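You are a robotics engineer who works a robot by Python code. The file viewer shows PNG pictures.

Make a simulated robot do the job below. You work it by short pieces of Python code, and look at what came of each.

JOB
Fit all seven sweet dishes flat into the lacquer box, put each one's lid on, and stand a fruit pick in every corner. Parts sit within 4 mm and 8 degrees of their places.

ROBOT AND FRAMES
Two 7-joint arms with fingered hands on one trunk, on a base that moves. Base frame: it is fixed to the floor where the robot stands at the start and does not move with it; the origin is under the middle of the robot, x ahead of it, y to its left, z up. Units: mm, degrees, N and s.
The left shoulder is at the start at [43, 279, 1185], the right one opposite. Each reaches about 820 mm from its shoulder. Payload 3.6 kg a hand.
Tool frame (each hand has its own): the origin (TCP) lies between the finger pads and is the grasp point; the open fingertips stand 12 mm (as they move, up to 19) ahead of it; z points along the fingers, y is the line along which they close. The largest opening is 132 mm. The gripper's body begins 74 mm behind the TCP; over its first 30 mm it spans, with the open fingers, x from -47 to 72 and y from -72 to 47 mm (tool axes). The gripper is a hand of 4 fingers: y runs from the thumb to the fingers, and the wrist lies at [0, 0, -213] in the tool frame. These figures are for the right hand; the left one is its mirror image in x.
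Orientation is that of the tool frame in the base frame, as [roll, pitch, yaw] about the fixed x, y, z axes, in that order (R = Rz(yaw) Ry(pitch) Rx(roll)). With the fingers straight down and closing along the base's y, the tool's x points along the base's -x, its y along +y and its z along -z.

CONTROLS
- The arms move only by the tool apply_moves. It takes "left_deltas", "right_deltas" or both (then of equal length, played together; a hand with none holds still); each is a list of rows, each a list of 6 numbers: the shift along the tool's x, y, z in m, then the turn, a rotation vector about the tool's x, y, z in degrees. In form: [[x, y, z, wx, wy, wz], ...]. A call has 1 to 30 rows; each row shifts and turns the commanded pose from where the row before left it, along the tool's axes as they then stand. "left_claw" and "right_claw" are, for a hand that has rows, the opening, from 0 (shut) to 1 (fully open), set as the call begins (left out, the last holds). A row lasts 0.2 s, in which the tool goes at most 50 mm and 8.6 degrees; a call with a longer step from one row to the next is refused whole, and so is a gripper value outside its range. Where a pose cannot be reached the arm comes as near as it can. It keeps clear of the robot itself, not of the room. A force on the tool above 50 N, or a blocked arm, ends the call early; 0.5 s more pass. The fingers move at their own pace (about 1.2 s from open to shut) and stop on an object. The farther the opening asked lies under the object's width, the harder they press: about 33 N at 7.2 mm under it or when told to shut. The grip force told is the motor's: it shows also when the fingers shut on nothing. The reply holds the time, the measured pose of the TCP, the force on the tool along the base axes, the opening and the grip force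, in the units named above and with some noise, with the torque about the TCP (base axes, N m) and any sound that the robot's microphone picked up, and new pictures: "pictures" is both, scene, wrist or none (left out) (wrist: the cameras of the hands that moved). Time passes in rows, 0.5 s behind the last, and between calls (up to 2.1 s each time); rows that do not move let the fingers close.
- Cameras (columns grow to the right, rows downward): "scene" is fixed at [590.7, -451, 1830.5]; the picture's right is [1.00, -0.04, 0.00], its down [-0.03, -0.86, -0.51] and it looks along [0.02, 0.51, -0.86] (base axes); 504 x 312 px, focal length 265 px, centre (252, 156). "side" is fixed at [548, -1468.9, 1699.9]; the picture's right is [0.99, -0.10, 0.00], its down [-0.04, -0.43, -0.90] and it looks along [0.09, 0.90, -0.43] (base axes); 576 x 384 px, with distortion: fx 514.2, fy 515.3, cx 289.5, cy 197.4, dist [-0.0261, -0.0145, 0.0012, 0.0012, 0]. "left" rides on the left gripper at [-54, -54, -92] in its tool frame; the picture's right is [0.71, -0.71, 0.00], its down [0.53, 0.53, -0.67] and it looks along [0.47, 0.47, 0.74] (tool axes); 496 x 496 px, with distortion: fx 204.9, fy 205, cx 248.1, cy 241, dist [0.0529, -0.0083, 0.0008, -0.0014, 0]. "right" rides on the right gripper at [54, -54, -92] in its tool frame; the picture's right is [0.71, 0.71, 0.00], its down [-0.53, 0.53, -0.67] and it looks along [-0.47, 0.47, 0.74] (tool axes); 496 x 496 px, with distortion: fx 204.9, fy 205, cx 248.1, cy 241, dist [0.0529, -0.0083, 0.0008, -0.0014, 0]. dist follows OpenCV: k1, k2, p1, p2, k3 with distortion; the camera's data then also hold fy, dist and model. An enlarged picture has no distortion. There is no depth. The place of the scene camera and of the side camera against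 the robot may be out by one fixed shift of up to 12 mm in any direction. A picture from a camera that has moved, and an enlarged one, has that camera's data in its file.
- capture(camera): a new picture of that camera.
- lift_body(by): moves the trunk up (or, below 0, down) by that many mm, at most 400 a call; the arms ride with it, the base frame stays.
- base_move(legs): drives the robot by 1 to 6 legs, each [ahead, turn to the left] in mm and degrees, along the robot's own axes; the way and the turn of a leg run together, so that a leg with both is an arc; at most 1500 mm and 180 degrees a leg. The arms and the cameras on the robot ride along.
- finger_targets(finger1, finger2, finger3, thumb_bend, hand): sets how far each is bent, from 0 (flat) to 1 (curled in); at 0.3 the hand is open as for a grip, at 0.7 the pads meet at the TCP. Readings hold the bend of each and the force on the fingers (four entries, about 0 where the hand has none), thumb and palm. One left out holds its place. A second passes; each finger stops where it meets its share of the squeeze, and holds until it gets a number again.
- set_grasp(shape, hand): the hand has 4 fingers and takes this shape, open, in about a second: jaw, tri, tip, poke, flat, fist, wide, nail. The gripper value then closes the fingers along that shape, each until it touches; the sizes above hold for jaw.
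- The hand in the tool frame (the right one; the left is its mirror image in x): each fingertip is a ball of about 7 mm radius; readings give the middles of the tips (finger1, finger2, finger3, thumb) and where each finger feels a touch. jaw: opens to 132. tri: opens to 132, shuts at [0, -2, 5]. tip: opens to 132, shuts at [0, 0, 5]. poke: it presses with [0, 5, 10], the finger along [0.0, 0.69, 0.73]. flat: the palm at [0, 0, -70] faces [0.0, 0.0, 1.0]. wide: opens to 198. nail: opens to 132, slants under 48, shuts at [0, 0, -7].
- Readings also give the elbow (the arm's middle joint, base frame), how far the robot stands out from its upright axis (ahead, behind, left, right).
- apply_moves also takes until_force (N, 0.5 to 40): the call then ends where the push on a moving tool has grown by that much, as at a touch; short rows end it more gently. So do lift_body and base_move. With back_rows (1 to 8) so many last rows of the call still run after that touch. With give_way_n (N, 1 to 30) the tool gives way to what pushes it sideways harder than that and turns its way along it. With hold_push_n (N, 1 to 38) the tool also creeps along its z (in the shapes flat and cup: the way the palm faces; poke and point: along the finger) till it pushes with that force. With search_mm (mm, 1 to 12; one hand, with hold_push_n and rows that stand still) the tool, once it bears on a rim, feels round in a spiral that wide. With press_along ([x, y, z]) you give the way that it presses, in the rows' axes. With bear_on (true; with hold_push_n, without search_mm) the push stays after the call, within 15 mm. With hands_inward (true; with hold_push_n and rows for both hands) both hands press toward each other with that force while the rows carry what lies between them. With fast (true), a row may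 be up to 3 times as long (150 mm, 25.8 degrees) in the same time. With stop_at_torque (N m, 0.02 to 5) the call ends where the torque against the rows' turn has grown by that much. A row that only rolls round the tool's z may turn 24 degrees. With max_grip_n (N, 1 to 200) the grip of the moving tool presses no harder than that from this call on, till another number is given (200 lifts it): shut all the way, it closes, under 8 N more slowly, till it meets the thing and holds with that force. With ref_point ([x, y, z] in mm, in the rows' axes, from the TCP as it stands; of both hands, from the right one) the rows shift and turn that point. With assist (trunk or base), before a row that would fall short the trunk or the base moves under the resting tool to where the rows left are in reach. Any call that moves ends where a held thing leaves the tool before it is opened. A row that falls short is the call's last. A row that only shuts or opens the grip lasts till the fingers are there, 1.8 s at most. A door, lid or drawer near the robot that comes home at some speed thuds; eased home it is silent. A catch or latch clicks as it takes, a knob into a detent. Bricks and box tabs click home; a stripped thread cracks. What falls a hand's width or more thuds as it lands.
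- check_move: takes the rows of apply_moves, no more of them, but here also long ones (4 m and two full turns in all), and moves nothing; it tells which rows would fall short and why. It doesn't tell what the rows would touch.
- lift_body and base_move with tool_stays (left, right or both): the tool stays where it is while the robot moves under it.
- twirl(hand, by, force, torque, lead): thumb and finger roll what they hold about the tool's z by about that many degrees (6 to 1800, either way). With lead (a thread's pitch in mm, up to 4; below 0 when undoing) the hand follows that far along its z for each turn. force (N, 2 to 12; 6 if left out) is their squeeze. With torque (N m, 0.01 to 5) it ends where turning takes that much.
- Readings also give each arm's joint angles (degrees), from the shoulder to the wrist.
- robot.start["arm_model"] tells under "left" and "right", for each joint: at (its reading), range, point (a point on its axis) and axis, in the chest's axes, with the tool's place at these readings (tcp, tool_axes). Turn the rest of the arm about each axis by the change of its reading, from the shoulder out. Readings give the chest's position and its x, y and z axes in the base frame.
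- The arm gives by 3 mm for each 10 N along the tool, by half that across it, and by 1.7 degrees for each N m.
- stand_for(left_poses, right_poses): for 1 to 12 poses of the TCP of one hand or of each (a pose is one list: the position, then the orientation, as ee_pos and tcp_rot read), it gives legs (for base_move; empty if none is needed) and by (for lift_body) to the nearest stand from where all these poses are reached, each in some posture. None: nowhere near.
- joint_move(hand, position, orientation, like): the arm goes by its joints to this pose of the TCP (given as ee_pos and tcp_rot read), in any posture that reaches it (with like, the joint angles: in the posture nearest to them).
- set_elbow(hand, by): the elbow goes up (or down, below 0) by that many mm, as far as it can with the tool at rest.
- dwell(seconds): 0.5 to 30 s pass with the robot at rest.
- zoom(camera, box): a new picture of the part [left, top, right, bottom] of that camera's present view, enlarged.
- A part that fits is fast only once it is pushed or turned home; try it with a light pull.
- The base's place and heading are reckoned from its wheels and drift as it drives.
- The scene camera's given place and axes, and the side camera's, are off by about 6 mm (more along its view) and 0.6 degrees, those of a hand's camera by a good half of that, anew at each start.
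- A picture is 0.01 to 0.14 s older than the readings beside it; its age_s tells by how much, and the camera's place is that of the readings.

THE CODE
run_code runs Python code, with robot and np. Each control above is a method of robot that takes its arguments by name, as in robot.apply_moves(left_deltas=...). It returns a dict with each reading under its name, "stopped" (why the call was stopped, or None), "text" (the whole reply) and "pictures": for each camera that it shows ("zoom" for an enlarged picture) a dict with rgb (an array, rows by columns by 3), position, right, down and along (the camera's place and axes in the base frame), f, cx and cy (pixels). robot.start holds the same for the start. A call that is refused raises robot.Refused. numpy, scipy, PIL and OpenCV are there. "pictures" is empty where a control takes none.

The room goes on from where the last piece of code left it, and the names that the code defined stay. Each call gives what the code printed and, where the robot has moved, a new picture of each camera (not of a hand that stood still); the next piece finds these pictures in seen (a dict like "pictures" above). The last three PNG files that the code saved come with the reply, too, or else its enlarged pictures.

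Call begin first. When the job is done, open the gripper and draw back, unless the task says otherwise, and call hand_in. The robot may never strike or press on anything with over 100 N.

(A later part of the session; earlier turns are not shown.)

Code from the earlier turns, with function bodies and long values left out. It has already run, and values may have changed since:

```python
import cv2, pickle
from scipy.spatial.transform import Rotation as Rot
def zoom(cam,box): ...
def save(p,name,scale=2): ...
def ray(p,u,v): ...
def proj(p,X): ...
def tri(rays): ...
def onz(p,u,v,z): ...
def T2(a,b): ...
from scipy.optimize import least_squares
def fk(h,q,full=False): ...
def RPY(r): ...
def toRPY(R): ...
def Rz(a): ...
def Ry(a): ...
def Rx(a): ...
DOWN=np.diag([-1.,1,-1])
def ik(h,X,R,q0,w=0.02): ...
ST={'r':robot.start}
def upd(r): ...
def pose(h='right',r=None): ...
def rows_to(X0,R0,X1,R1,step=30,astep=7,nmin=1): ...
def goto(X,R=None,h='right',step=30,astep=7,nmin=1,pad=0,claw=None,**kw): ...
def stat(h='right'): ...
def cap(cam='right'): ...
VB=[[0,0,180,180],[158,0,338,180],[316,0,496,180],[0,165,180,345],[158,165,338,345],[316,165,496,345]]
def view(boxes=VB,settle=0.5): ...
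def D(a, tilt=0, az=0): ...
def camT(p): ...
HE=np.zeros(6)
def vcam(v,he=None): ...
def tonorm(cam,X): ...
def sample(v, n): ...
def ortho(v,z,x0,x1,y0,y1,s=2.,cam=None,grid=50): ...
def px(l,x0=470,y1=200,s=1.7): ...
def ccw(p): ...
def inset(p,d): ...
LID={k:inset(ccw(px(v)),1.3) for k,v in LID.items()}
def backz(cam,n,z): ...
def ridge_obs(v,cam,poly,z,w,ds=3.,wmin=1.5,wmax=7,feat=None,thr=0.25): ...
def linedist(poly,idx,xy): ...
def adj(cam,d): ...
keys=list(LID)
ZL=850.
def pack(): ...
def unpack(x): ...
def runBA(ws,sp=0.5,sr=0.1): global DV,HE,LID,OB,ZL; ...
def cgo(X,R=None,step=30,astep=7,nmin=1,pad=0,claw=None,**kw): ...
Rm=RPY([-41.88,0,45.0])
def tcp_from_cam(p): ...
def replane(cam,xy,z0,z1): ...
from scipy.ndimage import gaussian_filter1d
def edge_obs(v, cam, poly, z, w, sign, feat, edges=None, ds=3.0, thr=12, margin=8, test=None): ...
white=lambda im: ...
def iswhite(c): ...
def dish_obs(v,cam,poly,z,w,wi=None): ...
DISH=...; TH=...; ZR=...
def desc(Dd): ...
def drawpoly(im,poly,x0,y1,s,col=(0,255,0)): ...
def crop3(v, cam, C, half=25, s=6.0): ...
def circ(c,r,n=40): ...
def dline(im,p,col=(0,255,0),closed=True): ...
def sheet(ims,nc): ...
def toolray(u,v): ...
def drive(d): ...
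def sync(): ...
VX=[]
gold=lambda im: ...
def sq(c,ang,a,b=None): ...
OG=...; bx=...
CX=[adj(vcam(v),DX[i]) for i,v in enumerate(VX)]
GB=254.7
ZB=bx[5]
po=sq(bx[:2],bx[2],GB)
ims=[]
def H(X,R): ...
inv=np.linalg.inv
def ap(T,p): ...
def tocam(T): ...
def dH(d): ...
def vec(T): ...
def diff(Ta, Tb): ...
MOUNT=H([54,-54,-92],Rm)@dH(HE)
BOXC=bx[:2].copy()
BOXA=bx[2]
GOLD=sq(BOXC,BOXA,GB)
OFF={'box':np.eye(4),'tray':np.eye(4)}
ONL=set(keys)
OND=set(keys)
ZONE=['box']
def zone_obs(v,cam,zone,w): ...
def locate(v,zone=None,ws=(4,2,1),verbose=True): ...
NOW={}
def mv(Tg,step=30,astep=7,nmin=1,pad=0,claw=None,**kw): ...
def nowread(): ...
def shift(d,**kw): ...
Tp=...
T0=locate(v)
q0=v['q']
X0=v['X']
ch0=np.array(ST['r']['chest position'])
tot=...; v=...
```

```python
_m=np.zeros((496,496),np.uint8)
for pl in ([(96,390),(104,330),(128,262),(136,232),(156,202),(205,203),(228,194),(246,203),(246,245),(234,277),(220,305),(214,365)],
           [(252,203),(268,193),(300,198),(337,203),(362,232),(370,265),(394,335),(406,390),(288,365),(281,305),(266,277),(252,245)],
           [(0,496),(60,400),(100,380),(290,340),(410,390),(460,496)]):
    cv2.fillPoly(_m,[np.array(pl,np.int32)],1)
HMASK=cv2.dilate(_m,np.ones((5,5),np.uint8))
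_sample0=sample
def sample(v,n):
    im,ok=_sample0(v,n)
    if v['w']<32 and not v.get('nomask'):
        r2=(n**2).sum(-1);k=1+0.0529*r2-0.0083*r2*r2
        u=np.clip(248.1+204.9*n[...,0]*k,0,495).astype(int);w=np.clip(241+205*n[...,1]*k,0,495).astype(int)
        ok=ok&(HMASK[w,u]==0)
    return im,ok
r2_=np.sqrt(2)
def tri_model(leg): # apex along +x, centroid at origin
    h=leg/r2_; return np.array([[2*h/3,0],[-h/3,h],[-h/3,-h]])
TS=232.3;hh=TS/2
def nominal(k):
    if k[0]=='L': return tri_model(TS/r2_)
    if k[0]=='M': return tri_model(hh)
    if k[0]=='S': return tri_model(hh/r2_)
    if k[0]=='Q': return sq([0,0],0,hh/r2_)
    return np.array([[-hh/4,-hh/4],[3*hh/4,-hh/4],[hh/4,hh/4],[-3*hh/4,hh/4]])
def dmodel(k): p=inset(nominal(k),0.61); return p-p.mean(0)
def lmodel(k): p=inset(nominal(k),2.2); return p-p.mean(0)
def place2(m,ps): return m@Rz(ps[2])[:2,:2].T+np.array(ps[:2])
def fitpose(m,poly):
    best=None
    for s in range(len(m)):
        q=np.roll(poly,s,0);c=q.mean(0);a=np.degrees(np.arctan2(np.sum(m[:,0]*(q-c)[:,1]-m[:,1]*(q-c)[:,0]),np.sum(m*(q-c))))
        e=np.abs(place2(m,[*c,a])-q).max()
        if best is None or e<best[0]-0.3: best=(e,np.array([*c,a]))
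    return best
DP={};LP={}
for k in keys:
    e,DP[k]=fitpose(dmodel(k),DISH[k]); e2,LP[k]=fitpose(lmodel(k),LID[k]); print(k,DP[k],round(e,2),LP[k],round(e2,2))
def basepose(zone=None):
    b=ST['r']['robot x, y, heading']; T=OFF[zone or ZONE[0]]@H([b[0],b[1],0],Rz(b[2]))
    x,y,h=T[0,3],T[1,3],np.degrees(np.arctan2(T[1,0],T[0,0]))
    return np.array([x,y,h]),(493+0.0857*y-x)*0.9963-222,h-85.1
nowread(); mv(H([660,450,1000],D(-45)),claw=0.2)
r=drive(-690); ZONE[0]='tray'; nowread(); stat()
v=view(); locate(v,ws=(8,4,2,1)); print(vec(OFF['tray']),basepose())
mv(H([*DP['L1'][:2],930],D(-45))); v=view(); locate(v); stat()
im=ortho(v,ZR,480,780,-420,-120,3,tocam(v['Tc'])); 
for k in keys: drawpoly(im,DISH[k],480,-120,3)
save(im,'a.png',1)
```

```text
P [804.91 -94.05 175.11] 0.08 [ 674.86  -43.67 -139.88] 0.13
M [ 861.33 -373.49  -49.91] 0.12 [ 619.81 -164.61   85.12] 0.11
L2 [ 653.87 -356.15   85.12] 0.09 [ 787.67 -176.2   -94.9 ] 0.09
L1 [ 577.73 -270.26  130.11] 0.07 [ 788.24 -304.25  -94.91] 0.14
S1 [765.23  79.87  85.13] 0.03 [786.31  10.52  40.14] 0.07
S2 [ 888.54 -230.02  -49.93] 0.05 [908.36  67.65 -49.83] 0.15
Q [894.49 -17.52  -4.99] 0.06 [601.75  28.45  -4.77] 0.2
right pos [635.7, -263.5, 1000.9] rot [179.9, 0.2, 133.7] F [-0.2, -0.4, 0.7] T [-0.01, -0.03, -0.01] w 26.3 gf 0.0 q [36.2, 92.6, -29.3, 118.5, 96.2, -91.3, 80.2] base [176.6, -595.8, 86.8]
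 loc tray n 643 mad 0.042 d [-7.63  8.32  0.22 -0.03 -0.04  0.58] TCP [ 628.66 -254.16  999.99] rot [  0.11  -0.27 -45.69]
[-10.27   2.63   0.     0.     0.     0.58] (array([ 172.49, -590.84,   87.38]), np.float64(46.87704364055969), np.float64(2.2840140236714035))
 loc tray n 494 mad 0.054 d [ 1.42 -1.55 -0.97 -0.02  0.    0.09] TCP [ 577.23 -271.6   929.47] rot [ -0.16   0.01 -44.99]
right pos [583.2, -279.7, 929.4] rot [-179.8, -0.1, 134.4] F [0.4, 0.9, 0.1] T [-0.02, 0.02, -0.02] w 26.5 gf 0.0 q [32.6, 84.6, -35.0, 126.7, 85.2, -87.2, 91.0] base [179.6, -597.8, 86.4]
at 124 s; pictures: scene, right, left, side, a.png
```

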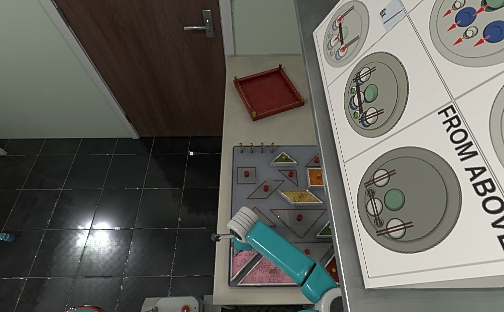

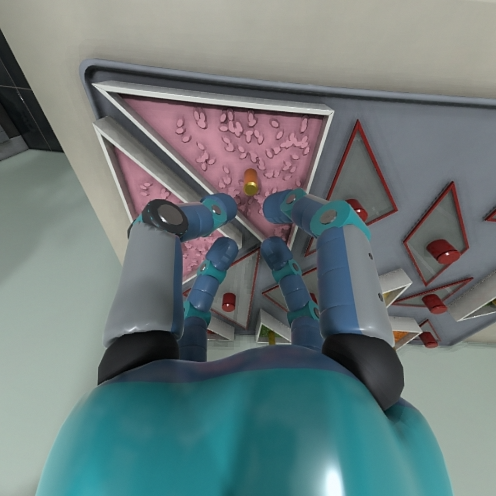

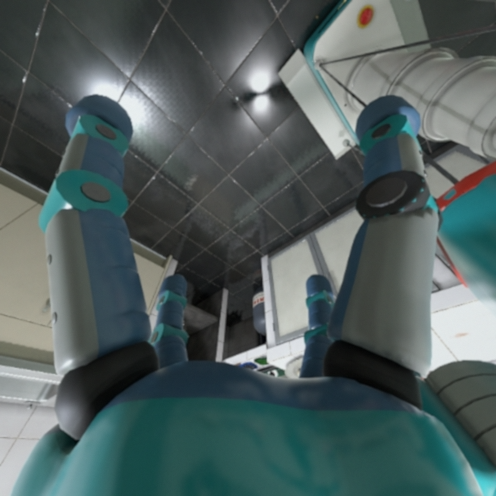

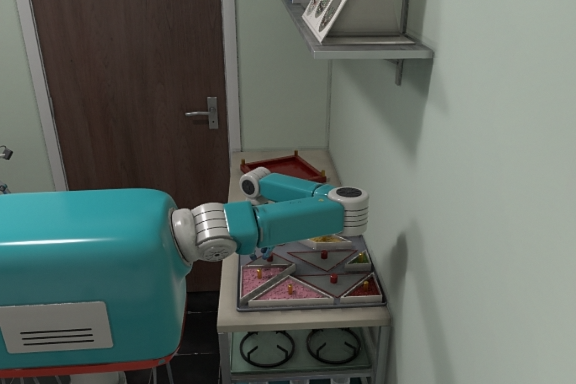

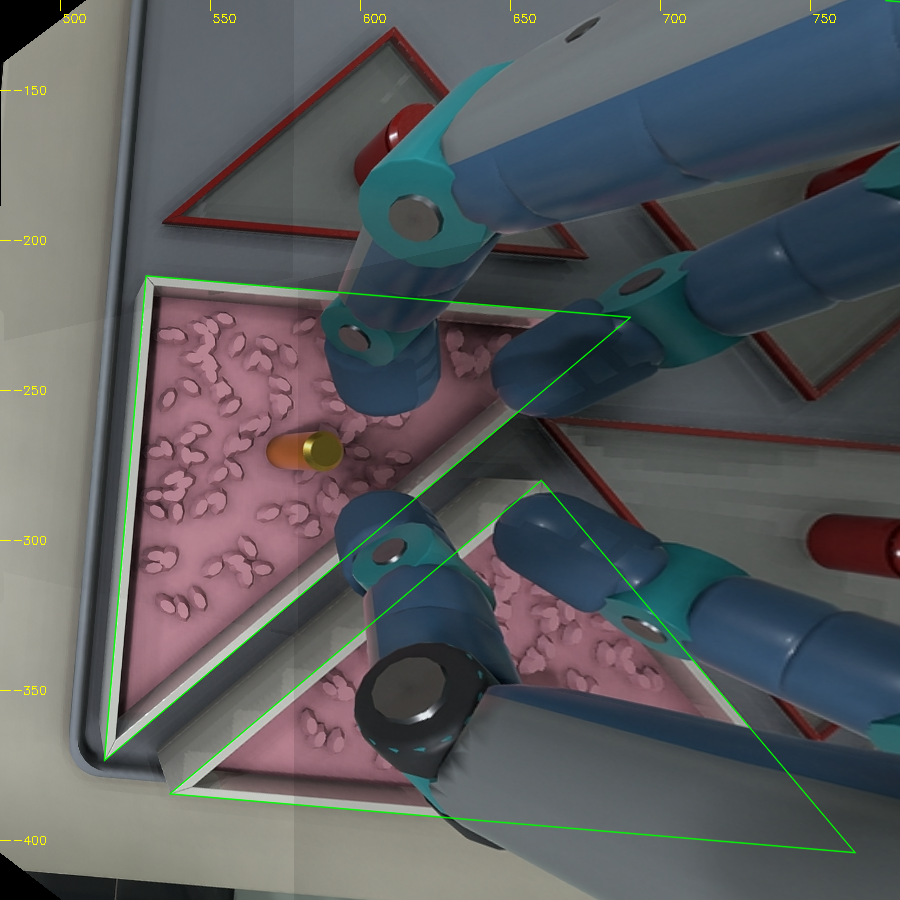

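```python
def objobs(v,cam,kind,k,w):
    if kind=='D':
        m=dmodel(k); oo,oi=dish_obs(v,cam,m,0.,w); O=[(m,0.,oo),(m,TH,oi)]
    else:
        m=lmodel(k); O=[(m,0.,ridge_obs(v,cam,m,0.,w,ds=2))]
    return [o for o in O if len(o[2])]
def fitobj(v,kind,k,T0,sig,ws=(2.5,1.2,0.8),Tc=None,verbose=True):
    # T0: object pose (origin on the knob axis at rim / frame height) in the frame of Tc
    Tc=v['Tc'] if Tc is None else Tc; d=np.zeros(6); sig=np.array(sig,float)
    def To(d): return H(T0[:3,3]+d[:3],Rot.from_rotvec(d[3:],degrees=True).as_matrix()@T0[:3,:3])
    for w in ws:
        O=objobs(v,tocam(inv(To(d))@Tc),kind,k,w)
        if not O: print('  no edges for',kind,k); return T0,None
        def res(d,split=False):
            c=tocam(inv(To(d))@Tc)
            e=np.concatenate([linedist(p,o[:,0].astype(int),backz(c,o[:,1:3],0.))+off for p,off,o in O])
            if split: return e
            fs=max(0.15,w/5)
            return np.r_[np.sign(e)*fs*np.sqrt(np.log1p((e/fs)**2))/0.3,d/sig]
        s=least_squares(res,d);d=s.x
    e=res(d,True); sd=np.sqrt(np.diag(inv(s.jac.T@s.jac)))
    cnt=np.bincount(np.concatenate([o[2][:,0] for o in O]).astype(int)[np.abs(e)<0.4],minlength=len(O[0][0]))
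    if verbose: print('  fit',kind,k,cnt,'mad %.3f'%np.median(np.abs(e)),'d',d,'sd',sd)
    return To(d),cnt
def PH(ps,z): return H([ps[0],ps[1],z],Rz(ps[2]))
def planar(T): return np.array([T[0,3],T[1,3],np.degrees(np.arctan2(T[1,0],T[0,0]))])
FLAT=[3,3,0.02,0.005,0.005,3]
HELD={}
def grasp(kind,k,R,grip=20,claw=None,zoff=0):
    ps=(DP if kind=='D' else LP)[k]; z0=ZR if kind=='D' else ZL
    claw=claw or (0.2 if kind=='D' else 0.27)
    tipz=(ZR+11 if kind=='D' else ZL+14)+zoff; top=ZR+20 if kind=='D' else ZL+23
    def TT(ps,z): return H(np.array([ps[0],ps[1],z])-5*R[:,2],R)
    mv(TT(ps,top+12),claw=claw,step=20); v=view(); locate(v)
    To,c=fitobj(v,kind,k,PH(ps,z0),FLAT); ps=planar(To)
    r=mv(TT(ps,tipz),step=8,until_force=6)
    if r['stopped']: return None
    v=view(); locate(v); To,c=fitobj(v,kind,k,PH(ps,z0),FLAT); ps=planar(To)
    e=diff(TT(ps,tipz),v['T']); print('  centring error',e)
    if np.abs(e[:3]).max()>1.0: mv(TT(ps,tipz))
    r=mv(NOW['T'],claw=0,max_grip_n=grip,pad=4); stat(); print('  fingers',r['right_finger forces'],r['right_fingertips'])
    (ONL if kind=='L' else OND).discard(k)
    HELD.update(kind=kind,k=k,G=inv(NOW['T'])@PH(ps,z0))
    return r
def inhand(v,ws=(2.5,1.2,0.8),verbose=True):
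    G,c=fitobj(v,HELD['kind'],HELD['k'],HELD['G'],[0.5,0.5,1.5,2,2,3],ws,Tc=MOUNT,verbose=verbose)
    HELD['G']=G
    if verbose: print('  in hand',G[:3,3],'axis',np.degrees(G[:2,2]),'yaw %.2f'%planar(G)[2])
    return G
def show(v,T=None,name='a.png',scale=1.0,extra=()):
    # undistorted hand picture with the held outline
    f=400*scale;W=int(960*scale);Hh=int(660*scale);cx=W/2;cy=490*scale
    U,Vv=np.meshgrid(np.arange(W),np.arange(Hh)); im,ok=_sample0(v,np.stack([(U-cx)/f,(Vv-cy)/f],-1)); im=np.ascontiguousarray(np.clip(im*1.2,0,255).astype(np.uint8))
    def pl(P3,Tc,col):
        Q=np.concatenate([np.linspace(P3[i],P3[(i+1)%len(P3)],30) for i in range(len(P3))]); c=ap(inv(Tc),Q); c=c[c[:,2]>20]
        for x,y in c[:,:2]/c[:,2:]*f+[cx,cy]:
            if 0<=x<W and 0<=y<Hh: cv2.circle(im,(int(round(x)),int(round(y))),1,col,-1)
    if HELD.get('kind') in ('D','L'):
        m=(dmodel if HELD['kind']=='D' else lmodel)(HELD['k']); pl(ap(HELD['G'],np.c_[m,np.zeros(len(m))]),MOUNT,(0,255,0))
    for P3 in extra: pl(P3,v['Tc'],(0,255,255))
    save(im,name,1)
r=grasp('D','L1',D(-45))
f0=upd(robot.dwell(seconds=1))['right_mean force']
r=shift([0,0,12],step=4); r=upd(robot.dwell(seconds=1.5)); print(f0,r['right_mean force'],r['right_finger forces'],r['right_grip_width'],r['right_grip_force'])
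v=view(); locate(v); G=inhand(v); print(vec(v['T']@G)); show(v)
```

```text
loc tray n 362 mad 0.054 d [-1.25  0.9   1.02 -0.05  0.04 -0.07] TCP [ 578.28 -270.89  888.67] rot [ -0.16  -0.   -44.99]
  fit D L1 [46 24 13] mad 0.027 d [ 0.04 -0.04 -0.    0.   -0.   -0.01] sd [0.05 0.08 0.02 0.   0.   0.06]
 loc tray n 300 mad 0.048 d [-0.21 -0.38 -0.28 -0.14 -0.01  0.09] TCP [ 577.5  -268.66  867.8 ] rot [  0.13   0.16 -44.99]
  fit D L1 [46 20  9] mad 0.026 d [-0.01  0.06 -0.    0.   -0.    0.03] sd [0.05 0.1  0.02 0.   0.   0.06]
  centring error [ 0.26 -1.57 -0.17 -0.2  -0.02 -0.01]
right pos [584.6, -278.9, 867.3] rot [179.6, 0.2, 134.3] F [-0.2, -0.4, 0.5] T [-0.02, 0.01, 0.01] w 6.2 gf 13.2 q [28.3, 79.3, -40.0, 123.8, 75.3, -82.9, 90.5] base [179.6, -597.8, 86.4]
  fingers [11.1, 14.1, 13.4, 0.0, 14.6, 0.0] [[8.0, -0.4, 4.0], [0.0, 9.8, 5.0], [-10.5, 0.3, 4.9], [-0.6, -9.7, 4.4]]
[-0.12, 0.31, -0.2] [0.0, 0.01, -1.89] [14.7, 19.7, 18.4, 0.1, 19.9, 0.1] 6.7 19.3
 loc tray n 257 mad 0.077 d [-0.17  1.26 -0.41 -0.06 -0.05 -0.07] TCP [ 577.76 -269.91  879.59] rot [  0.23  -0.19 -44.94]
  fit D L1 [46 20  8] mad 0.008 d [-0.86  0.47  0.11  0.35  1.41  0.61] sd [0.19 0.43 0.28 0.38 0.69 0.19]
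  in hand [-0.86  0.47 16.11] axis [-1.41  0.35] yaw 5.49
[ 578.78 -270.18  863.48    1.48   -0.38  129.57]
at 134 s; pictures: scene, right, side, a.png
```

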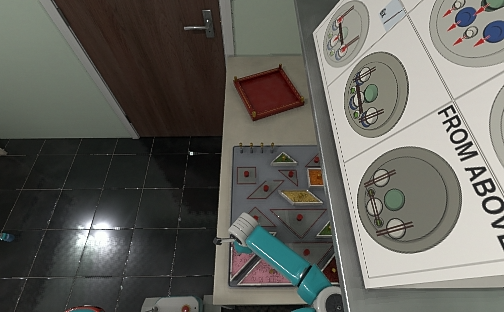

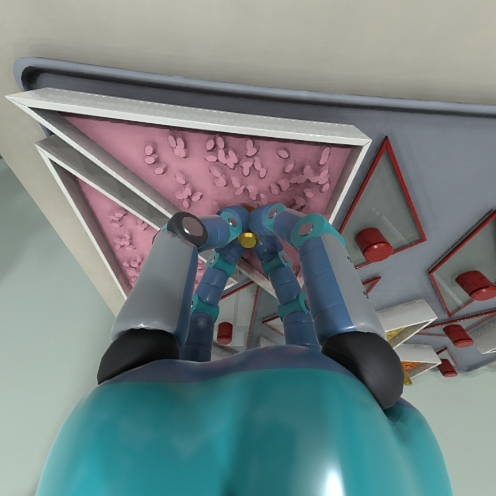

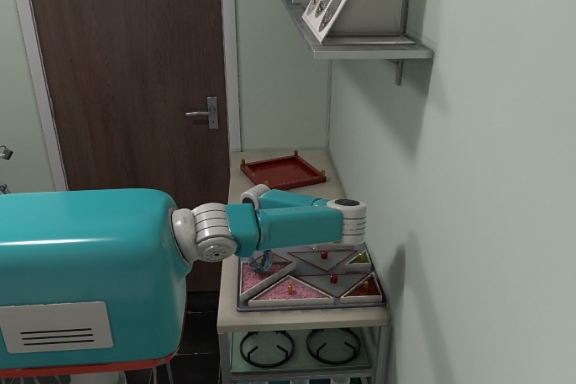

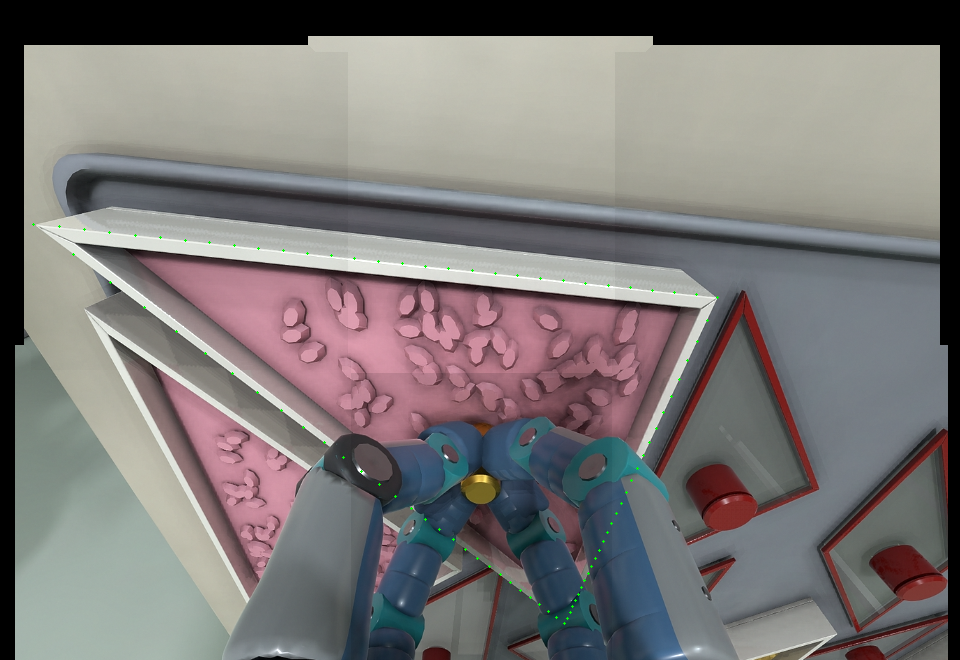

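```python
h_=hh
LAY={'L2':('L',[(-h_,h_),(0,0),(h_,h_)]),'L1':('L',[(h_,h_),(0,0),(h_,-h_)]),'M':('M',[(-h_,-h_),(0,-h_),(-h_,0)]),
'S2':('S',[(-h_,h_),(-h_,0),(-h_/2,h_/2)]),'S1':('S',[(0,0),(-h_/2,-h_/2),(h_/2,-h_/2)]),'Q':('Q',[(0,0),(-h_/2,h_/2),(-h_,0),(-h_/2,-h_/2)]),'P':('P',[(h_,-h_),(h_/2,-h_/2),(-h_/2,-h_/2),(0,-h_)])}
TB=PH([*BOXC,BOXA],0)
GOAL={}
for k,(t,p) in LAY.items():
    p=ccw(np.array(p,float)); pw=place2(p,[*BOXC,BOXA]); e,GOAL[k]=fitpose(nominal(k),pw); print(k,round(e,3),GOAL[k])
INB={}  # dishes placed: pose
ZF=ZB-17.7; ZRB=ZF+25.5
_zo=zone_obs
def zone_obs(v,cam,zone,w):
    O=_zo(v,cam,zone,w)
    if zone=='box' and w<3 and USE_INB[0]:
        for k,ps in INB.items():
            if k in LIDON: continue
            p=place2(dmodel(k),ps); oo,oi=dish_obs(v,cam,p,ZRB,w); O+=[o for o in [(p,ZRB,0.,oo[::2]),(p,ZRB,TH,oi[::2])] if len(o[3])]
    return O
USE_INB=[False]; LIDON={}
def objT(): return NOW['T']@HELD['G']
def mvobj(To,**kw): return mv(To@inv(HELD['G']),**kw)
shift([0,0,60],step=15); shift([50,10,45],step=20)
T=objT(); mvobj(PH([T[0,3],T[1,3],GOAL['L1'][2]],T[2,3]),astep=6); stat()
def travel(zone,yb):
    p,gap,dh=basepose(); d=(yb-p[1])/np.sin(np.radians(p[2]))
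    r=upd(robot.base_move(legs=[[float(d),0]])); ZONE[0]=zone; upd(robot.dwell(seconds=1.0)); nowread(); return r
r=travel('box',130); stat()
v=view(); locate(v,ws=(10,5,2,1)); inhand(v); print(vec(OFF['box']),basepose()); show(v,extra=[np.c_[GOLD,np.full(4,ZB)]])
```

```text
L2 0.0 [734.95 558.88 -73.91]
L1 0.0 [ 830.81  505.94 -163.91]
M 0.0 [ 703.47  388.62 -118.91]
S2 0.0 [647.31 513.45  16.09]
S1 0.0 [767.14 447.28 106.09]
Q 0.0 [700.61 468.38 151.09]
P 0.0 [808.46 408.83  16.09]
right pos [635.8, -270.2, 984.2] rot [179.6, 1.1, -158.9] F [-0.1, 0.8, -1.7] T [0.0, 0.01, -0.03] w 6.5 gf 19.5 q [31.7, 93.0, -27.5, 120.9, 93.7, -88.7, 13.9] base [179.6, -597.8, 86.4]
right pos [680.3, 454.0, 983.5] rot [179.5, 1.1, -159.3] F [-0.2, -0.3, -2.1] T [-0.02, 0.06, -0.02] w 6.5 gf 20.3 q [31.6, 93.0, -27.5, 120.9, 93.7, -88.6, 14.0] base [226.2, 130.3, 86.4]
 loc box n [ 0  3  0 31] mad 0.014 d [-8.66 -2.5  -0.12 -0.    0.01  0.77] TCP [673.22 452.51 984.75] rot [ 0.48 -1.05 21.43]
  fit D L1 [46 23  8] mad 0.006 d [ 0.25 -0.2   0.11 -0.49 -0.96  2.44] sd [0.19 0.43 0.19 0.31 0.65 0.17]
  in hand [-0.61  0.27 16.23] axis [-0.45 -0.18] yaw 7.93
[ -3.84 -10.68   0.     0.     0.     0.69] (array([220.78, 122.32,  87.09]), np.float64(59.65786360946089), np.float64(1.9866179473870744))
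at 145 s; pictures: scene, right, left, side, a.png
```

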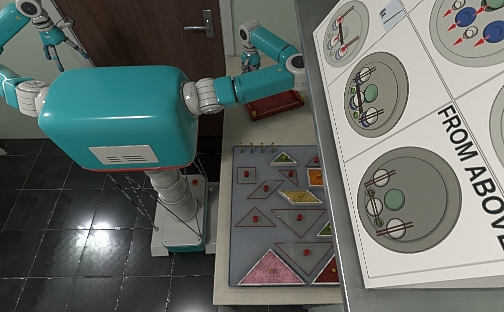

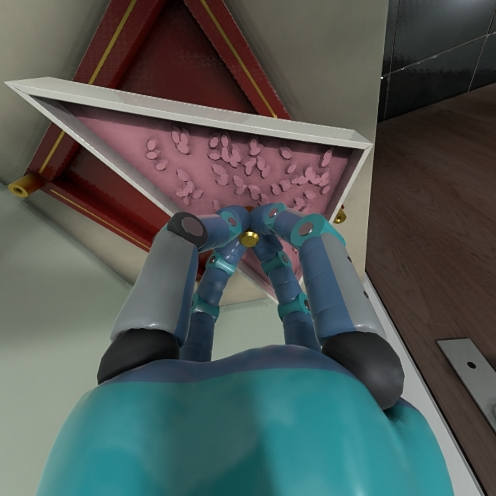

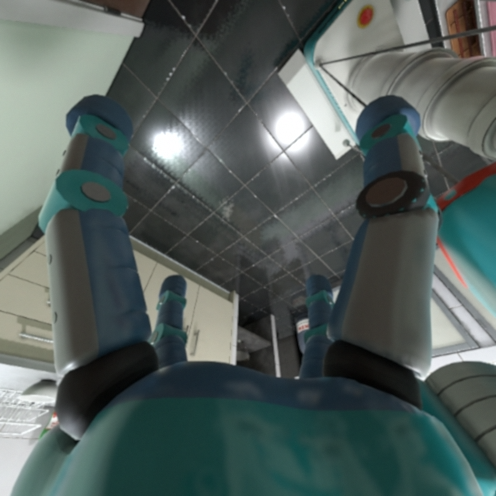

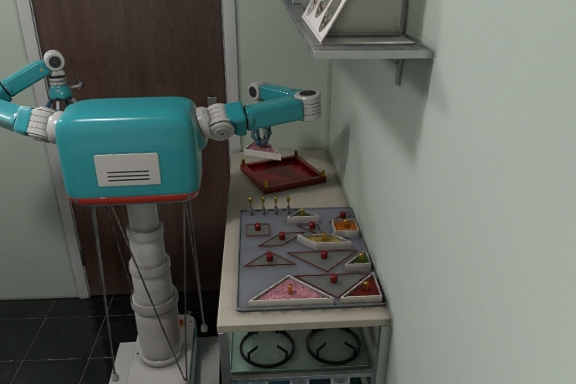

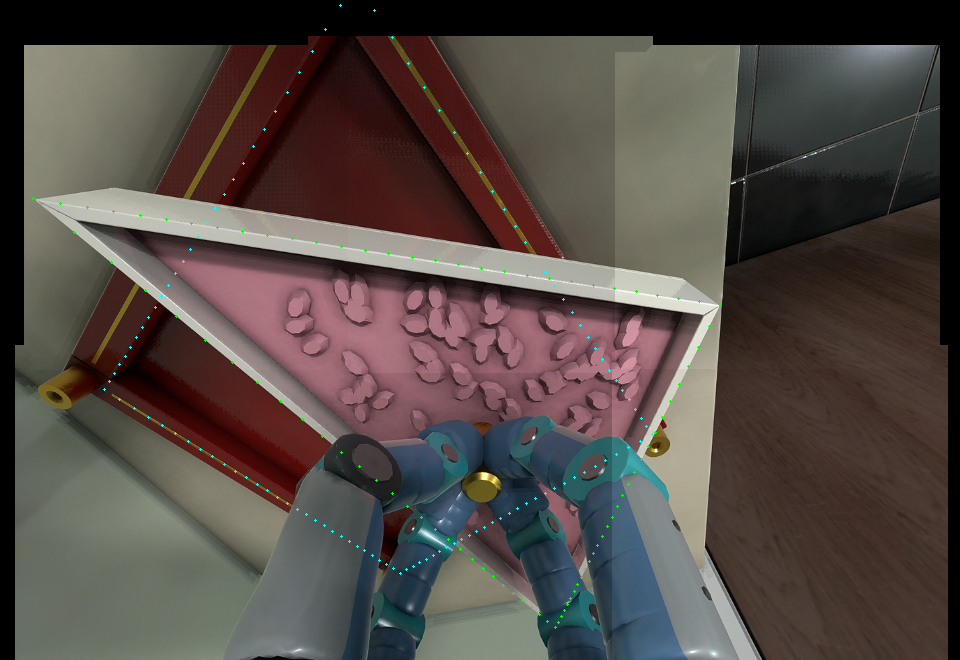

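```python
def coarse(v,zone=None,rng=45):
    zone=zone or ZONE[0]
    Tg=H(*vcam(v)); Tc=OFF[zone]@Tg; c=(Tc@inv(MOUNT))[:3,3]
    z=ZB if zone=='box' else ZL; x0,x1,y0,y1=c[0]-330,c[0]+330,c[1]-330,c[1]+330
    xs=np.arange(x0,x1,1.);ys=np.arange(y0,y1,1.)
    G=np.stack(list(np.meshgrid(xs,ys))+[np.full((len(ys),len(xs)),z)],-1); im,ok=sample(v,tonorm(tocam(Tc),G))
    if zone=='box':
        f=np.clip(gold(im),0,1); rd=np.clip((im[...,0]-im[...,1])/(im.mean(-1)+25),0,1); f=np.clip(f-cv2.medianBlur((f*255).astype(np.uint8),11)/255.,0,1)*(cv2.blur(rd,(11,11))>0.3); polys=[GOLD]
    else:
        f=np.clip((im[...,0]-0.5*(im[...,1]+im[...,2]))/(im.mean(-1)+25),0,1); f=np.clip(f-cv2.medianBlur((f*255).astype(np.uint8),11)/255.,0,1); polys=[LID[k] for k in ONL]
    f=cv2.GaussianBlur((f*ok).astype(np.float32),(0,0),1.2); fp=np.pad(f,rng)
    best=(-1,)
    for a in np.arange(-2.5,2.6,0.5):
        t=np.zeros(f.shape,np.uint8)
        for p in polys:
            q=(p-c[:2])@Rz(a)[:2,:2].T+c[:2]-[x0,y0]; cv2.polylines(t,[np.round(q*16).astype(np.int32)],True,255,1,cv2.LINE_AA,4)
        m=cv2.matchTemplate(fp,t.astype(np.float32)/255,cv2.TM_CCORR); j,i=np.unravel_index(m.argmax(),m.shape)
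        if m[j,i]>best[0]: best=(m[j,i],a,i-rng,j-rng)
    s,a,dx,dy=best
    A=H([c[0]+dx,c[1]+dy,0],Rz(a))@H([-c[0],-c[1],0],np.eye(3))  # model -> seen
    OFF[zone]=inv(A)@OFF[zone]; print(' coarse',best)
coarse(v); locate(v)
mvobj(PH(GOAL['L1'],ZRB+60),step=15); v=view(); locate(v); G=inhand(v); stat(); print(ST['r']['right_elbow'])
print(diff(objT(),PH(GOAL['L1'],ZRB)))
show(v,extra=[np.c_[GOLD,np.full(4,ZB)]])
```

```text
coarse (np.float32(192.26363), np.float64(0.0), np.int64(3), np.int64(-10))
 loc box n [48  2  0 31] mad 0.010 d [ 0.    0.34 -0.1  -0.    0.    0.02] TCP [670.2  462.85 984.77] rot [ 0.48 -1.06 21.45]
 loc box n [ 8  0 35  0] mad 0.035 d [-0.23  0.8  -0.03 -0.    0.   -0.1 ] TCP [831.22 504.9  928.95] rot [-0.44 -0.73 24.07]
  fit D L1 [46 26  8] mad 0.005 d [ 0.01 -0.   -0.01 -0.09 -0.02  0.4 ] sd [0.19 0.43 0.18 0.32 0.64 0.18]
  in hand [-0.6   0.26 16.21] axis [-0.43 -0.28] yaw 8.32
right pos [843.8, 495.3, 929.0] rot [-179.5, 0.7, -156.6] F [0.2, 0.9, -1.2] T [0.03, 0.03, 0.01] w 6.4 gf 20.0 q [28.8, 87.4, -31.4, 85.5, 89.1, -85.0, -22.0] base [226.3, 130.3, 86.5]
[814.9, 207.2, 1170.0]
[ 1.09 -0.59 58.5  -0.03 -0.34 -0.35]
at 149 s; pictures: scene, right, side, a.png
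```

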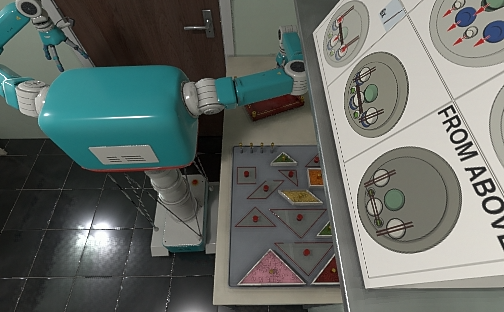

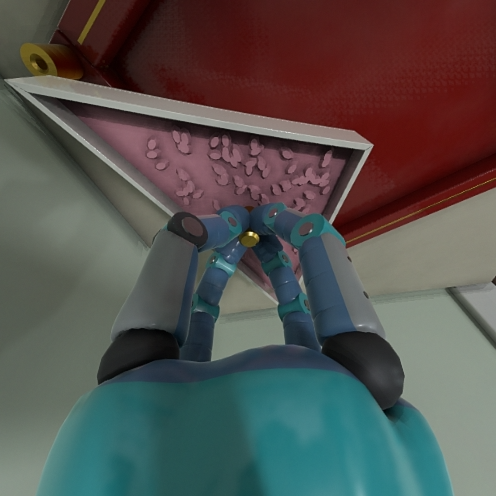

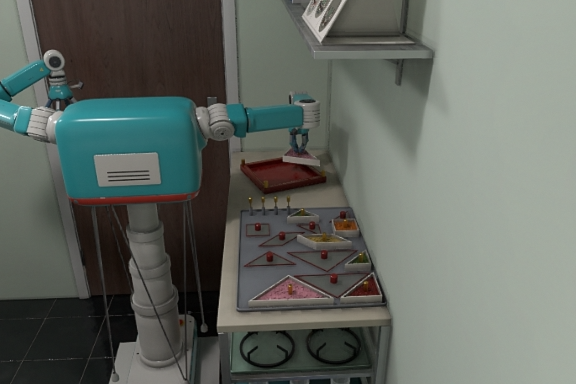

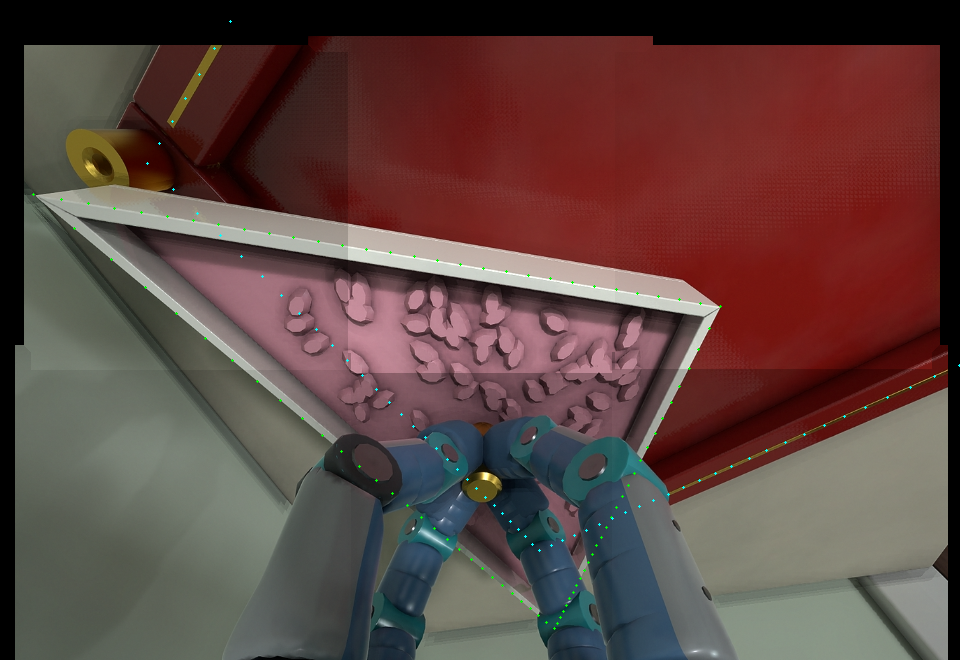

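```python
def circ_obs(v,cam,c,r,z,w,sign,feat,arc=80,n=24,thr=0.12,test=None):
    az=np.arctan2(c[1]-cam[0][1],c[0]-cam[0][0]); a=az+np.radians(np.linspace(-arc,arc,n)); t=np.arange(-w-1.5,w+1.51,0.1)
    u=np.c_[np.cos(a),np.sin(a)]; G=np.array(c[:2])+u[:,None,:]*(r+t)[None,:,None]; G=np.concatenate([G,np.full(G.shape[:2]+(1,),z)],-1)
    im,ok=sample(v,tonorm(cam,G)); g=sign*gaussian_filter1d(feat(im),2.5,axis=1,order=1)*10; out=[]
    for j in range(n):
        if not ok[j].all(): continue
        k=np.argmax(np.where(np.abs(t)<=w,g[j],-1e9))
        if g[j,k]<thr or abs(t[k])>w-0.15: continue
        if test is not None and not test(im[j,k-10],im[j,k+10]): continue
        d=g[j,k-1]-2*g[j,k]+g[j,k+1]; tt=t[k]+(0.05*(g[j,k-1]-g[j,k+1])/d if d<0 else 0)
        out.append(tonorm(cam,np.r_[np.array(c[:2])+u[j]*(r+tt),z]))
    return np.array(out).reshape(-1,2)
gb=lambda im: im[...,1]-im[...,2]
isgold=lambda c: gold(c)>0.5 and c[1]>0.65*c[0]
def sock_obs(v,cam,j,w): return circ_obs(v,cam,GOLD[j],RS,ZS,w,-1,gb,arc=90,thr=12,test=lambda a,b:isgold(a) and not isgold(b))
RS,ZS=8.,871.5
for w in (2,1):
    OS=[(i,j,sock_obs(v_,CX[i],j,w)) for i,v_ in enumerate(VX) for j in range(4)]; OS=[o for o in OS if len(o[2])>5]
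    f=lambda x:np.concatenate([np.linalg.norm(backz(CX[i],o,x[1])[:,:2]-GOLD[j]-x[2+2*j:4+2*j],axis=1)-x[0] for i,j,o in OS])
    s=least_squares(f,np.r_[RS,ZS,np.zeros(8)],loss='cauchy',f_scale=0.15); RS,ZS=s.x[:2]; print(s.x,len(s.fun),np.median(np.abs(s.fun)))
def end_obs(v,cam,w,HL):
    out=[];t=np.arange(-w-1.5,w+1.51,0.1)
    for e in range(4):
        a=GOLD[e];b=GOLD[(e+1)%4];m=(a+b)/2;u=(b-a)/GB;nn=np.array([u[1],-u[0]])
        for sg in (-1,1):
            G=m+sg*u*(HL+t)[:,None,None]+nn*np.array([-.5,0,.5])[None,:,None];G=np.concatenate([G,np.full(G.shape[:2]+(1,),ZB)],-1)
            im,ok=sample(v,tonorm(cam,G));im=im.mean(1)
            if not ok.all(): continue
            g=-gaussian_filter1d(gb(im),2.5,order=1)*10;k=np.argmax(np.where(np.abs(t)<=w,g,-1e9))
            if g[k]<12 or abs(t[k])>w-.15 or not isgold(im[k-12]) or not im[k+12,0]>1.6*im[k+12,1]: continue
            out.append((m,sg*u,tonorm(cam,np.r_[m+sg*u*(HL+t[k]),ZB]),e,sg,HL+t[k]))
    return out
print([(o[3],o[4],round(o[5],1)) for i,v_ in enumerate(VX) for o in end_obs(v_,CX[i],5,112)])
for i in range(2):
    upd(robot.dwell(seconds=3)); v=view(); inhand(v)
save(seen['right'],'a.png',0.2)
```

```text
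[  7.99 870.41   0.01   0.05   0.02   0.07   0.01  -0.05   0.09  -0.01] 366 0.05056502337460689
[  7.98 870.41   0.01   0.06   0.01   0.08   0.01  -0.04   0.09   0.01] 372 0.055049385655859595
[(0, -1, np.float64(112.3)), (1, -1, np.float64(112.4)), (3, 1, np.float64(112.3)), (0, -1, np.float64(112.4)), (0, 1, np.float64(112.6)), (1, -1, np.float64(112.2)), (3, 1, np.float64(112.4)), (0, -1, np.float64(112.4)), (0, 1, np.float64(112.5)), (1, -1, np.float64(113.0)), (1, 1, np.float64(112.3)), (2, -1, np.float64(112.5)), (3, -1, np.float64(112.3)), (3, 1, np.float64(113.0)), (0, -1, np.float64(112.4)), (0, 1, np.float64(112.5)), (1, -1, np.float64(112.3)), (2, -1, np.float64(112.5)), (3, 1, np.float64(112.3)), (0, -1, np.float64(112.4)), (1, 1, np.float64(112.5)), (2, -1, np.float64(112.4)), (3, -1, np.float64(112.5)), (3, 1, np.float64(112.3)), (0, -1, np.float64(112.3)), (1, -1, np.float64(112.5)), (2, 1, np.float64(112.4)), (3, -1, np.float64(112.4)), (3, 1, np.float64(112.4))]
  fit D L1 [46 27  8] mad 0.007 d [ 0.   -0.    0.01  0.05 -0.01  0.03] sd [0.19 0.43 0.17 0.32 0.64 0.18]
  in hand [-0.6   0.26 16.22] axis [-0.43 -0.22] yaw 8.35
  fit D L1 [46 26  8] mad 0.006 d [ 0.01 -0.    0.03  0.02 -0.01 -0.01] sd [0.19 0.43 0.18 0.32 0.64 0.18]
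  in hand [-0.59  0.26 16.25] axis [-0.41 -0.2 ] yaw 8.34
at 156 s; pictures: scene, side, a.png
```

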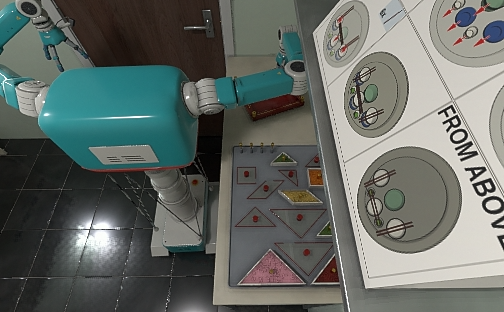

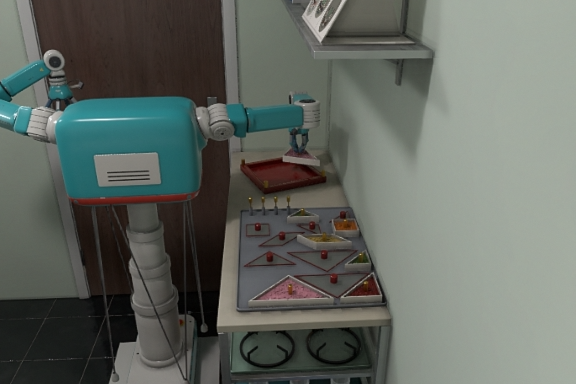

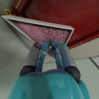

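```python
HL=112.4
def locate(v,zone=None,ws=(4,2,1),verbose=True):
    zone=zone or ZONE[0]
    Tg=H(*vcam(v)); cam0=tocam(OFF[zone]@Tg); d=np.zeros(6)
    for w in ws:
        cam=adj(cam0,d); O=zone_obs(v,cam,zone,w); OS=[];OE=[]
        if zone=='box':
            OS=[(j,sock_obs(v,cam,j,min(w,3))) for j in range(4) if j not in PICKED]; OS=[o for o in OS if len(o[1])>4]; OE=end_obs(v,cam,w,HL)
        def res(d,split=False):
            c=adj(cam0,d)
            e=[linedist(p,o[:,0].astype(int),backz(c,o[:,1:3],z))+off for p,z,off,o in O]
            e+=[np.linalg.norm(backz(c,o,ZS)[:,:2]-GOLD[j],axis=1)-RS for j,o in OS]
            e+=[np.full(3,(backz(c,o[2],ZB)[:2]-o[0])@o[1]-HL) for o in OE]
            e=np.concatenate(e)
            if split: return e
            fs=max(0.15,w/5)
            return np.r_[np.sign(e)*fs*np.sqrt(np.log1p((e/fs)**2))/0.25,d/np.array([5,5,0.8,0.08,0.08,1.0])]
        s=least_squares(res,d);d=s.x
    e=res(d,True); Tc=H(*adj(cam0,d)); sd=np.sqrt(np.diag(inv(s.jac.T@s.jac)))
    A=Tc@inv(Tg); yaw=np.degrees(np.arctan2(A[1,0],A[0,0])); t=Tc[:3,3]-Rz(yaw)@Tg[:3,3]; t[2]=0
    OFF[zone]=H(t,Rz(yaw))
    v['Tc']=Tc; v['T']=Tc@inv(MOUNT); v['n']=len(e); v['mad']=float(np.median(np.abs(e))); v['sd']=sd
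    if verbose: print(' loc',zone,len(e),[j for j,o in OS],len(OE),'mad %.3f'%v['mad'],'d',d[[0,1,2,5]],'sd',sd[[0,1,2,5]],'TCP',v['T'][:3,3])
    NOW['T']=v['T'].copy()
    return v['T']
PICKED=set()
INNER=sq(BOXC,BOXA,233.0)
def sep(A,B):
    s=-1e9
    for p,q in ((A,B),(B,A)):
        for i in range(len(p)):
            s=max(s,linedist(p,np.full(len(q),i),q).min())
    return s
def clear(poly,skip=None):
    c={'w%d'%i:float(-linedist(INNER,np.full(len(poly),i),poly).max()) for i in range(4)}
    for k,ps in INB.items():
        if k!=skip: c[k]=float(sep(poly,place2(dmodel(k),ps)))
    return {k:round(x,2) for k,x in c.items() if x<12}
def bottom(T=None):
    T=objT() if T is None else T; m=dmodel(HELD['k']); return ap(T,np.c_[m,np.full(len(m),-25.5)])
def look(verbose=True):
    v=view(); locate(v,verbose=verbose); inhand(v,verbose=False); return v
def bvec(d): return Rz(BOXA)@np.r_[d,0][:3]
def report(k=None):
    T=objT(); b=bottom(T); k=k or HELD['k']; e=diff(T,PH(GOAL[k],ZRB))
    print('  off goal (box axes)',Rz(-BOXA)@e[:3],'tilt',e[3:5],'yaw %.2f'%e[5],'bottom z',b[:,2]-ZF,'clear',clear(b[:,:2]))
g=GOAL['L1'].copy(); g[:2]+=bvec([-2,0])[:2]
locate(v); mvobj(PH(g,ZB+25.5+8),step=8,until_force=4); v=look(); report()
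show(v,extra=[np.c_[INNER,np.full(4,ZB)]])
```

```text
loc box 64 [1] 1 mad 0.016 d [1.13 0.31 0.01 0.01] sd [0.33 0.31 0.23 0.11] TCP [832.33 505.32 928.99]
 loc box 51 [2] 1 mad 0.032 d [-0.01  0.01 -0.37  0.09] sd [0.31 0.3  0.13 0.06] TCP [827.   503.77 896.98]
  off goal (box axes) [-3.71 -0.78 26.57] tilt [-0.31  0.42] yaw -0.40 bottom z [27.22 26.6  25.89] clear {'w0': 0.71, 'w1': 3.97, 'w2': 2.95}
at 158 s; pictures: scene, right, side, a.png
```

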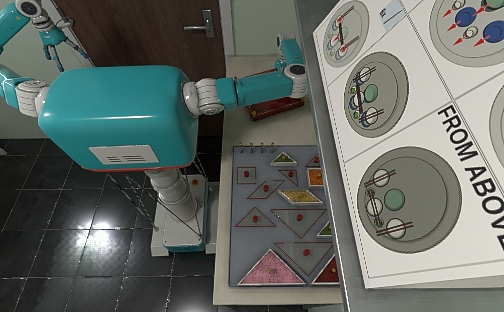

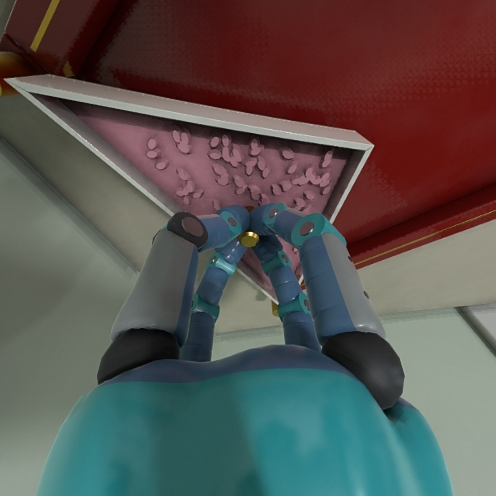

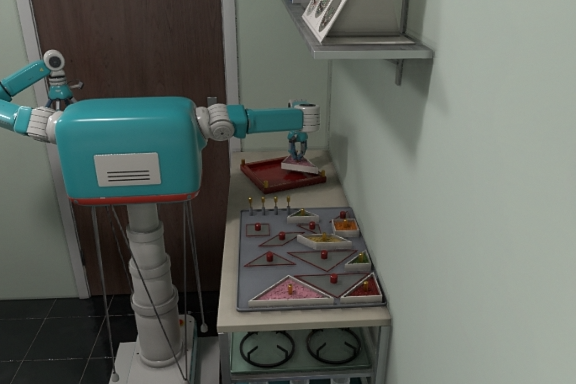

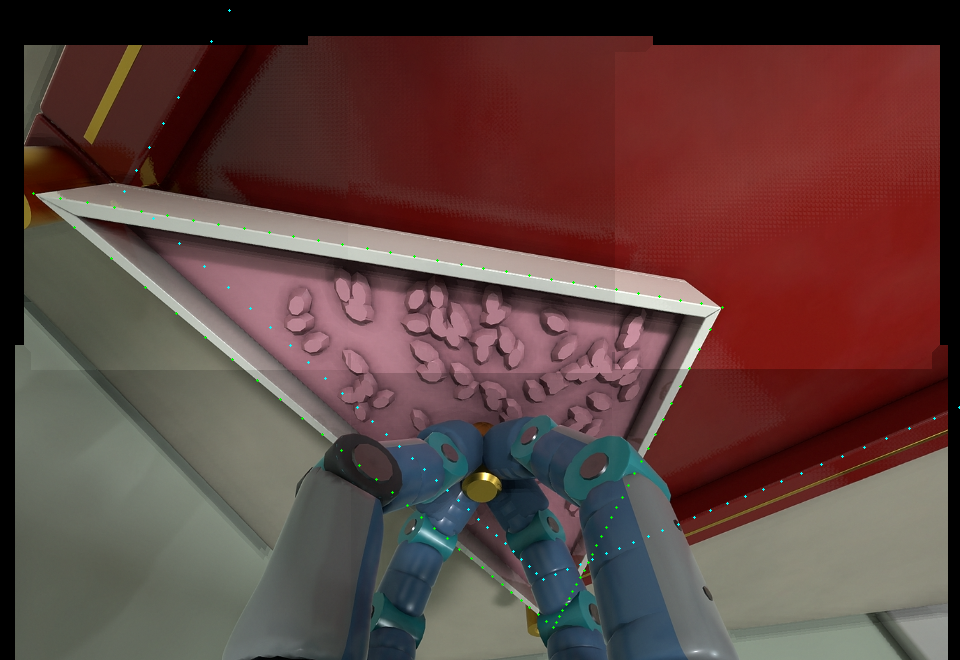

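```python
def frc():
    r=ST['r']; return np.array(r.get('right_mean force',r['right_contact_force']))
g=GOAL['L1'].copy(); g[:2]+=bvec([-2,0])[:2]
mvobj(PH(g,ZB+25.5+4),step=4); v=look(); report()
r=mvobj(PH(g,ZRB+3),step=3,until_force=3); v=look(); report(); print(frc())
show(v,extra=[np.c_[INNER,np.full(4,ZB)]])
```

```text
loc box 50 [2] 1 mad 0.038 d [ 0.45 -0.61 -0.16  0.01] sd [0.31 0.31 0.14 0.06] TCP [827.44 505.36 892.21]
  off goal (box axes) [-2.8   0.75 21.83] tilt [0.15 0.32] yaw 0.07 bottom z [22.18 21.19 22.11] clear {'w0': 2.72, 'w1': 3.63, 'w2': 0.93}
 loc box 86 [2] 2 mad 0.047 d [-0.18  0.35 -0.9   0.06] sd [0.3  0.28 0.13 0.06] TCP [828.41 505.91 873.15]
  off goal (box axes) [-1.63  0.95  2.82] tilt [-0.   -0.11] yaw 0.03 bottom z [2.67 2.96 2.83] clear {'w0': 2.78, 'w1': 2.36, 'w2': 0.87}
[ 0.02  0.64 -2.21]
at 162 s; pictures: scene, right, side, a.png
```

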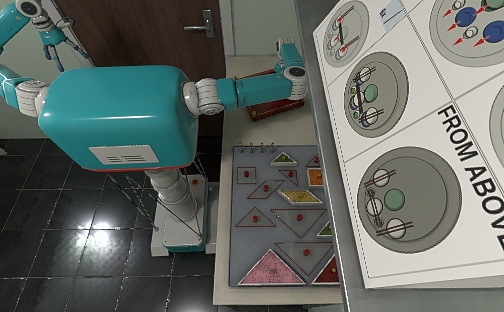

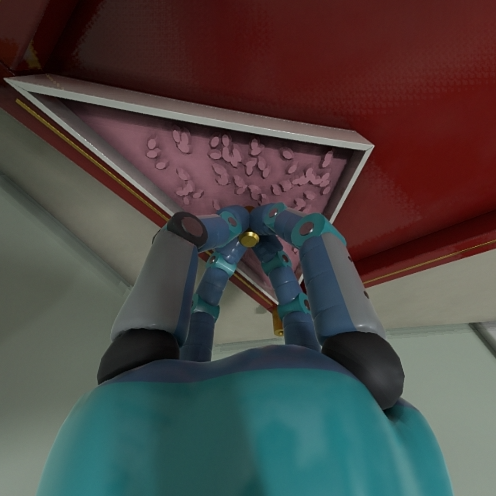

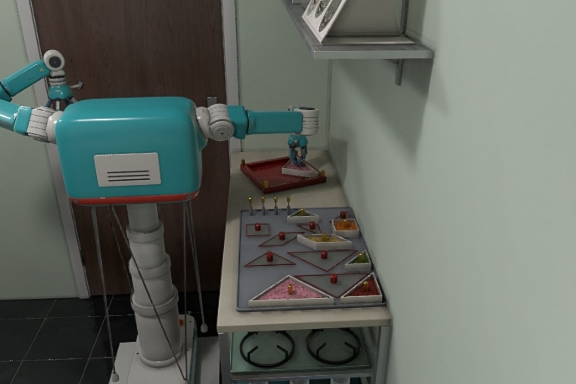

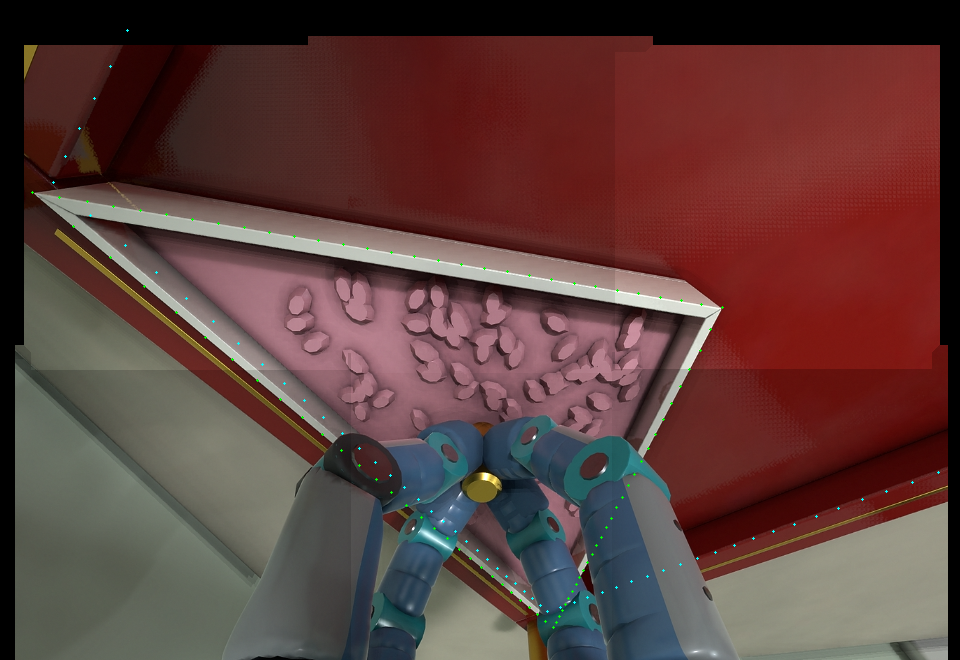

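```python
g=GOAL['L1'].copy(); g[:2]+=bvec([0.8,0.2])[:2]
r=mvobj(PH(g,ZRB+2.5),step=2); v=look(); report(); print(frc())
r=shift([0,0,-6],step=1,until_force=3); v=look(); report(); print(frc(),ST['r']['right_ft_torque'])
show(v,extra=[np.c_[INNER,np.full(4,ZB)]],scale=0.7)
```

```text
loc box 81 [2] 2 mad 0.041 d [ 0.36 -0.51 -0.36  0.03] sd [0.3  0.3  0.14 0.07] TCP [831.62 505.37 872.56]
  off goal (box axes) [ 1.08 -0.49  2.19] tilt [-0.17  0.8 ] yaw 0.13 bottom z [3.29 1.53 1.77] clear {'w0': 1.44, 'w1': -0.13, 'w2': 2.2}
[-0.56 -0.71 -2.27]
STOPPED: stopped in row 5 (right hand): the force on the tool changed by as much as was asked; the commanded pose now lies on the row's line, as far along as the tool got
 loc box 82 [2] 2 mad 0.046 d [-0.39  0.18 -0.28 -0.04] sd [0.3  0.3  0.14 0.07] TCP [831.23 505.02 870.48]
  off goal (box axes) [ 0.76 -0.68  0.2 ] tilt [0.02 0.33] yaw 0.02 bottom z [ 0.62 -0.23  0.22] clear {'w0': 1.21, 'w1': 0.17, 'w2': 2.44}
[-0.05  0.62 -0.16] [0.04, 0.02, 0.01]
at 165 s; pictures: scene, side, a.png
```

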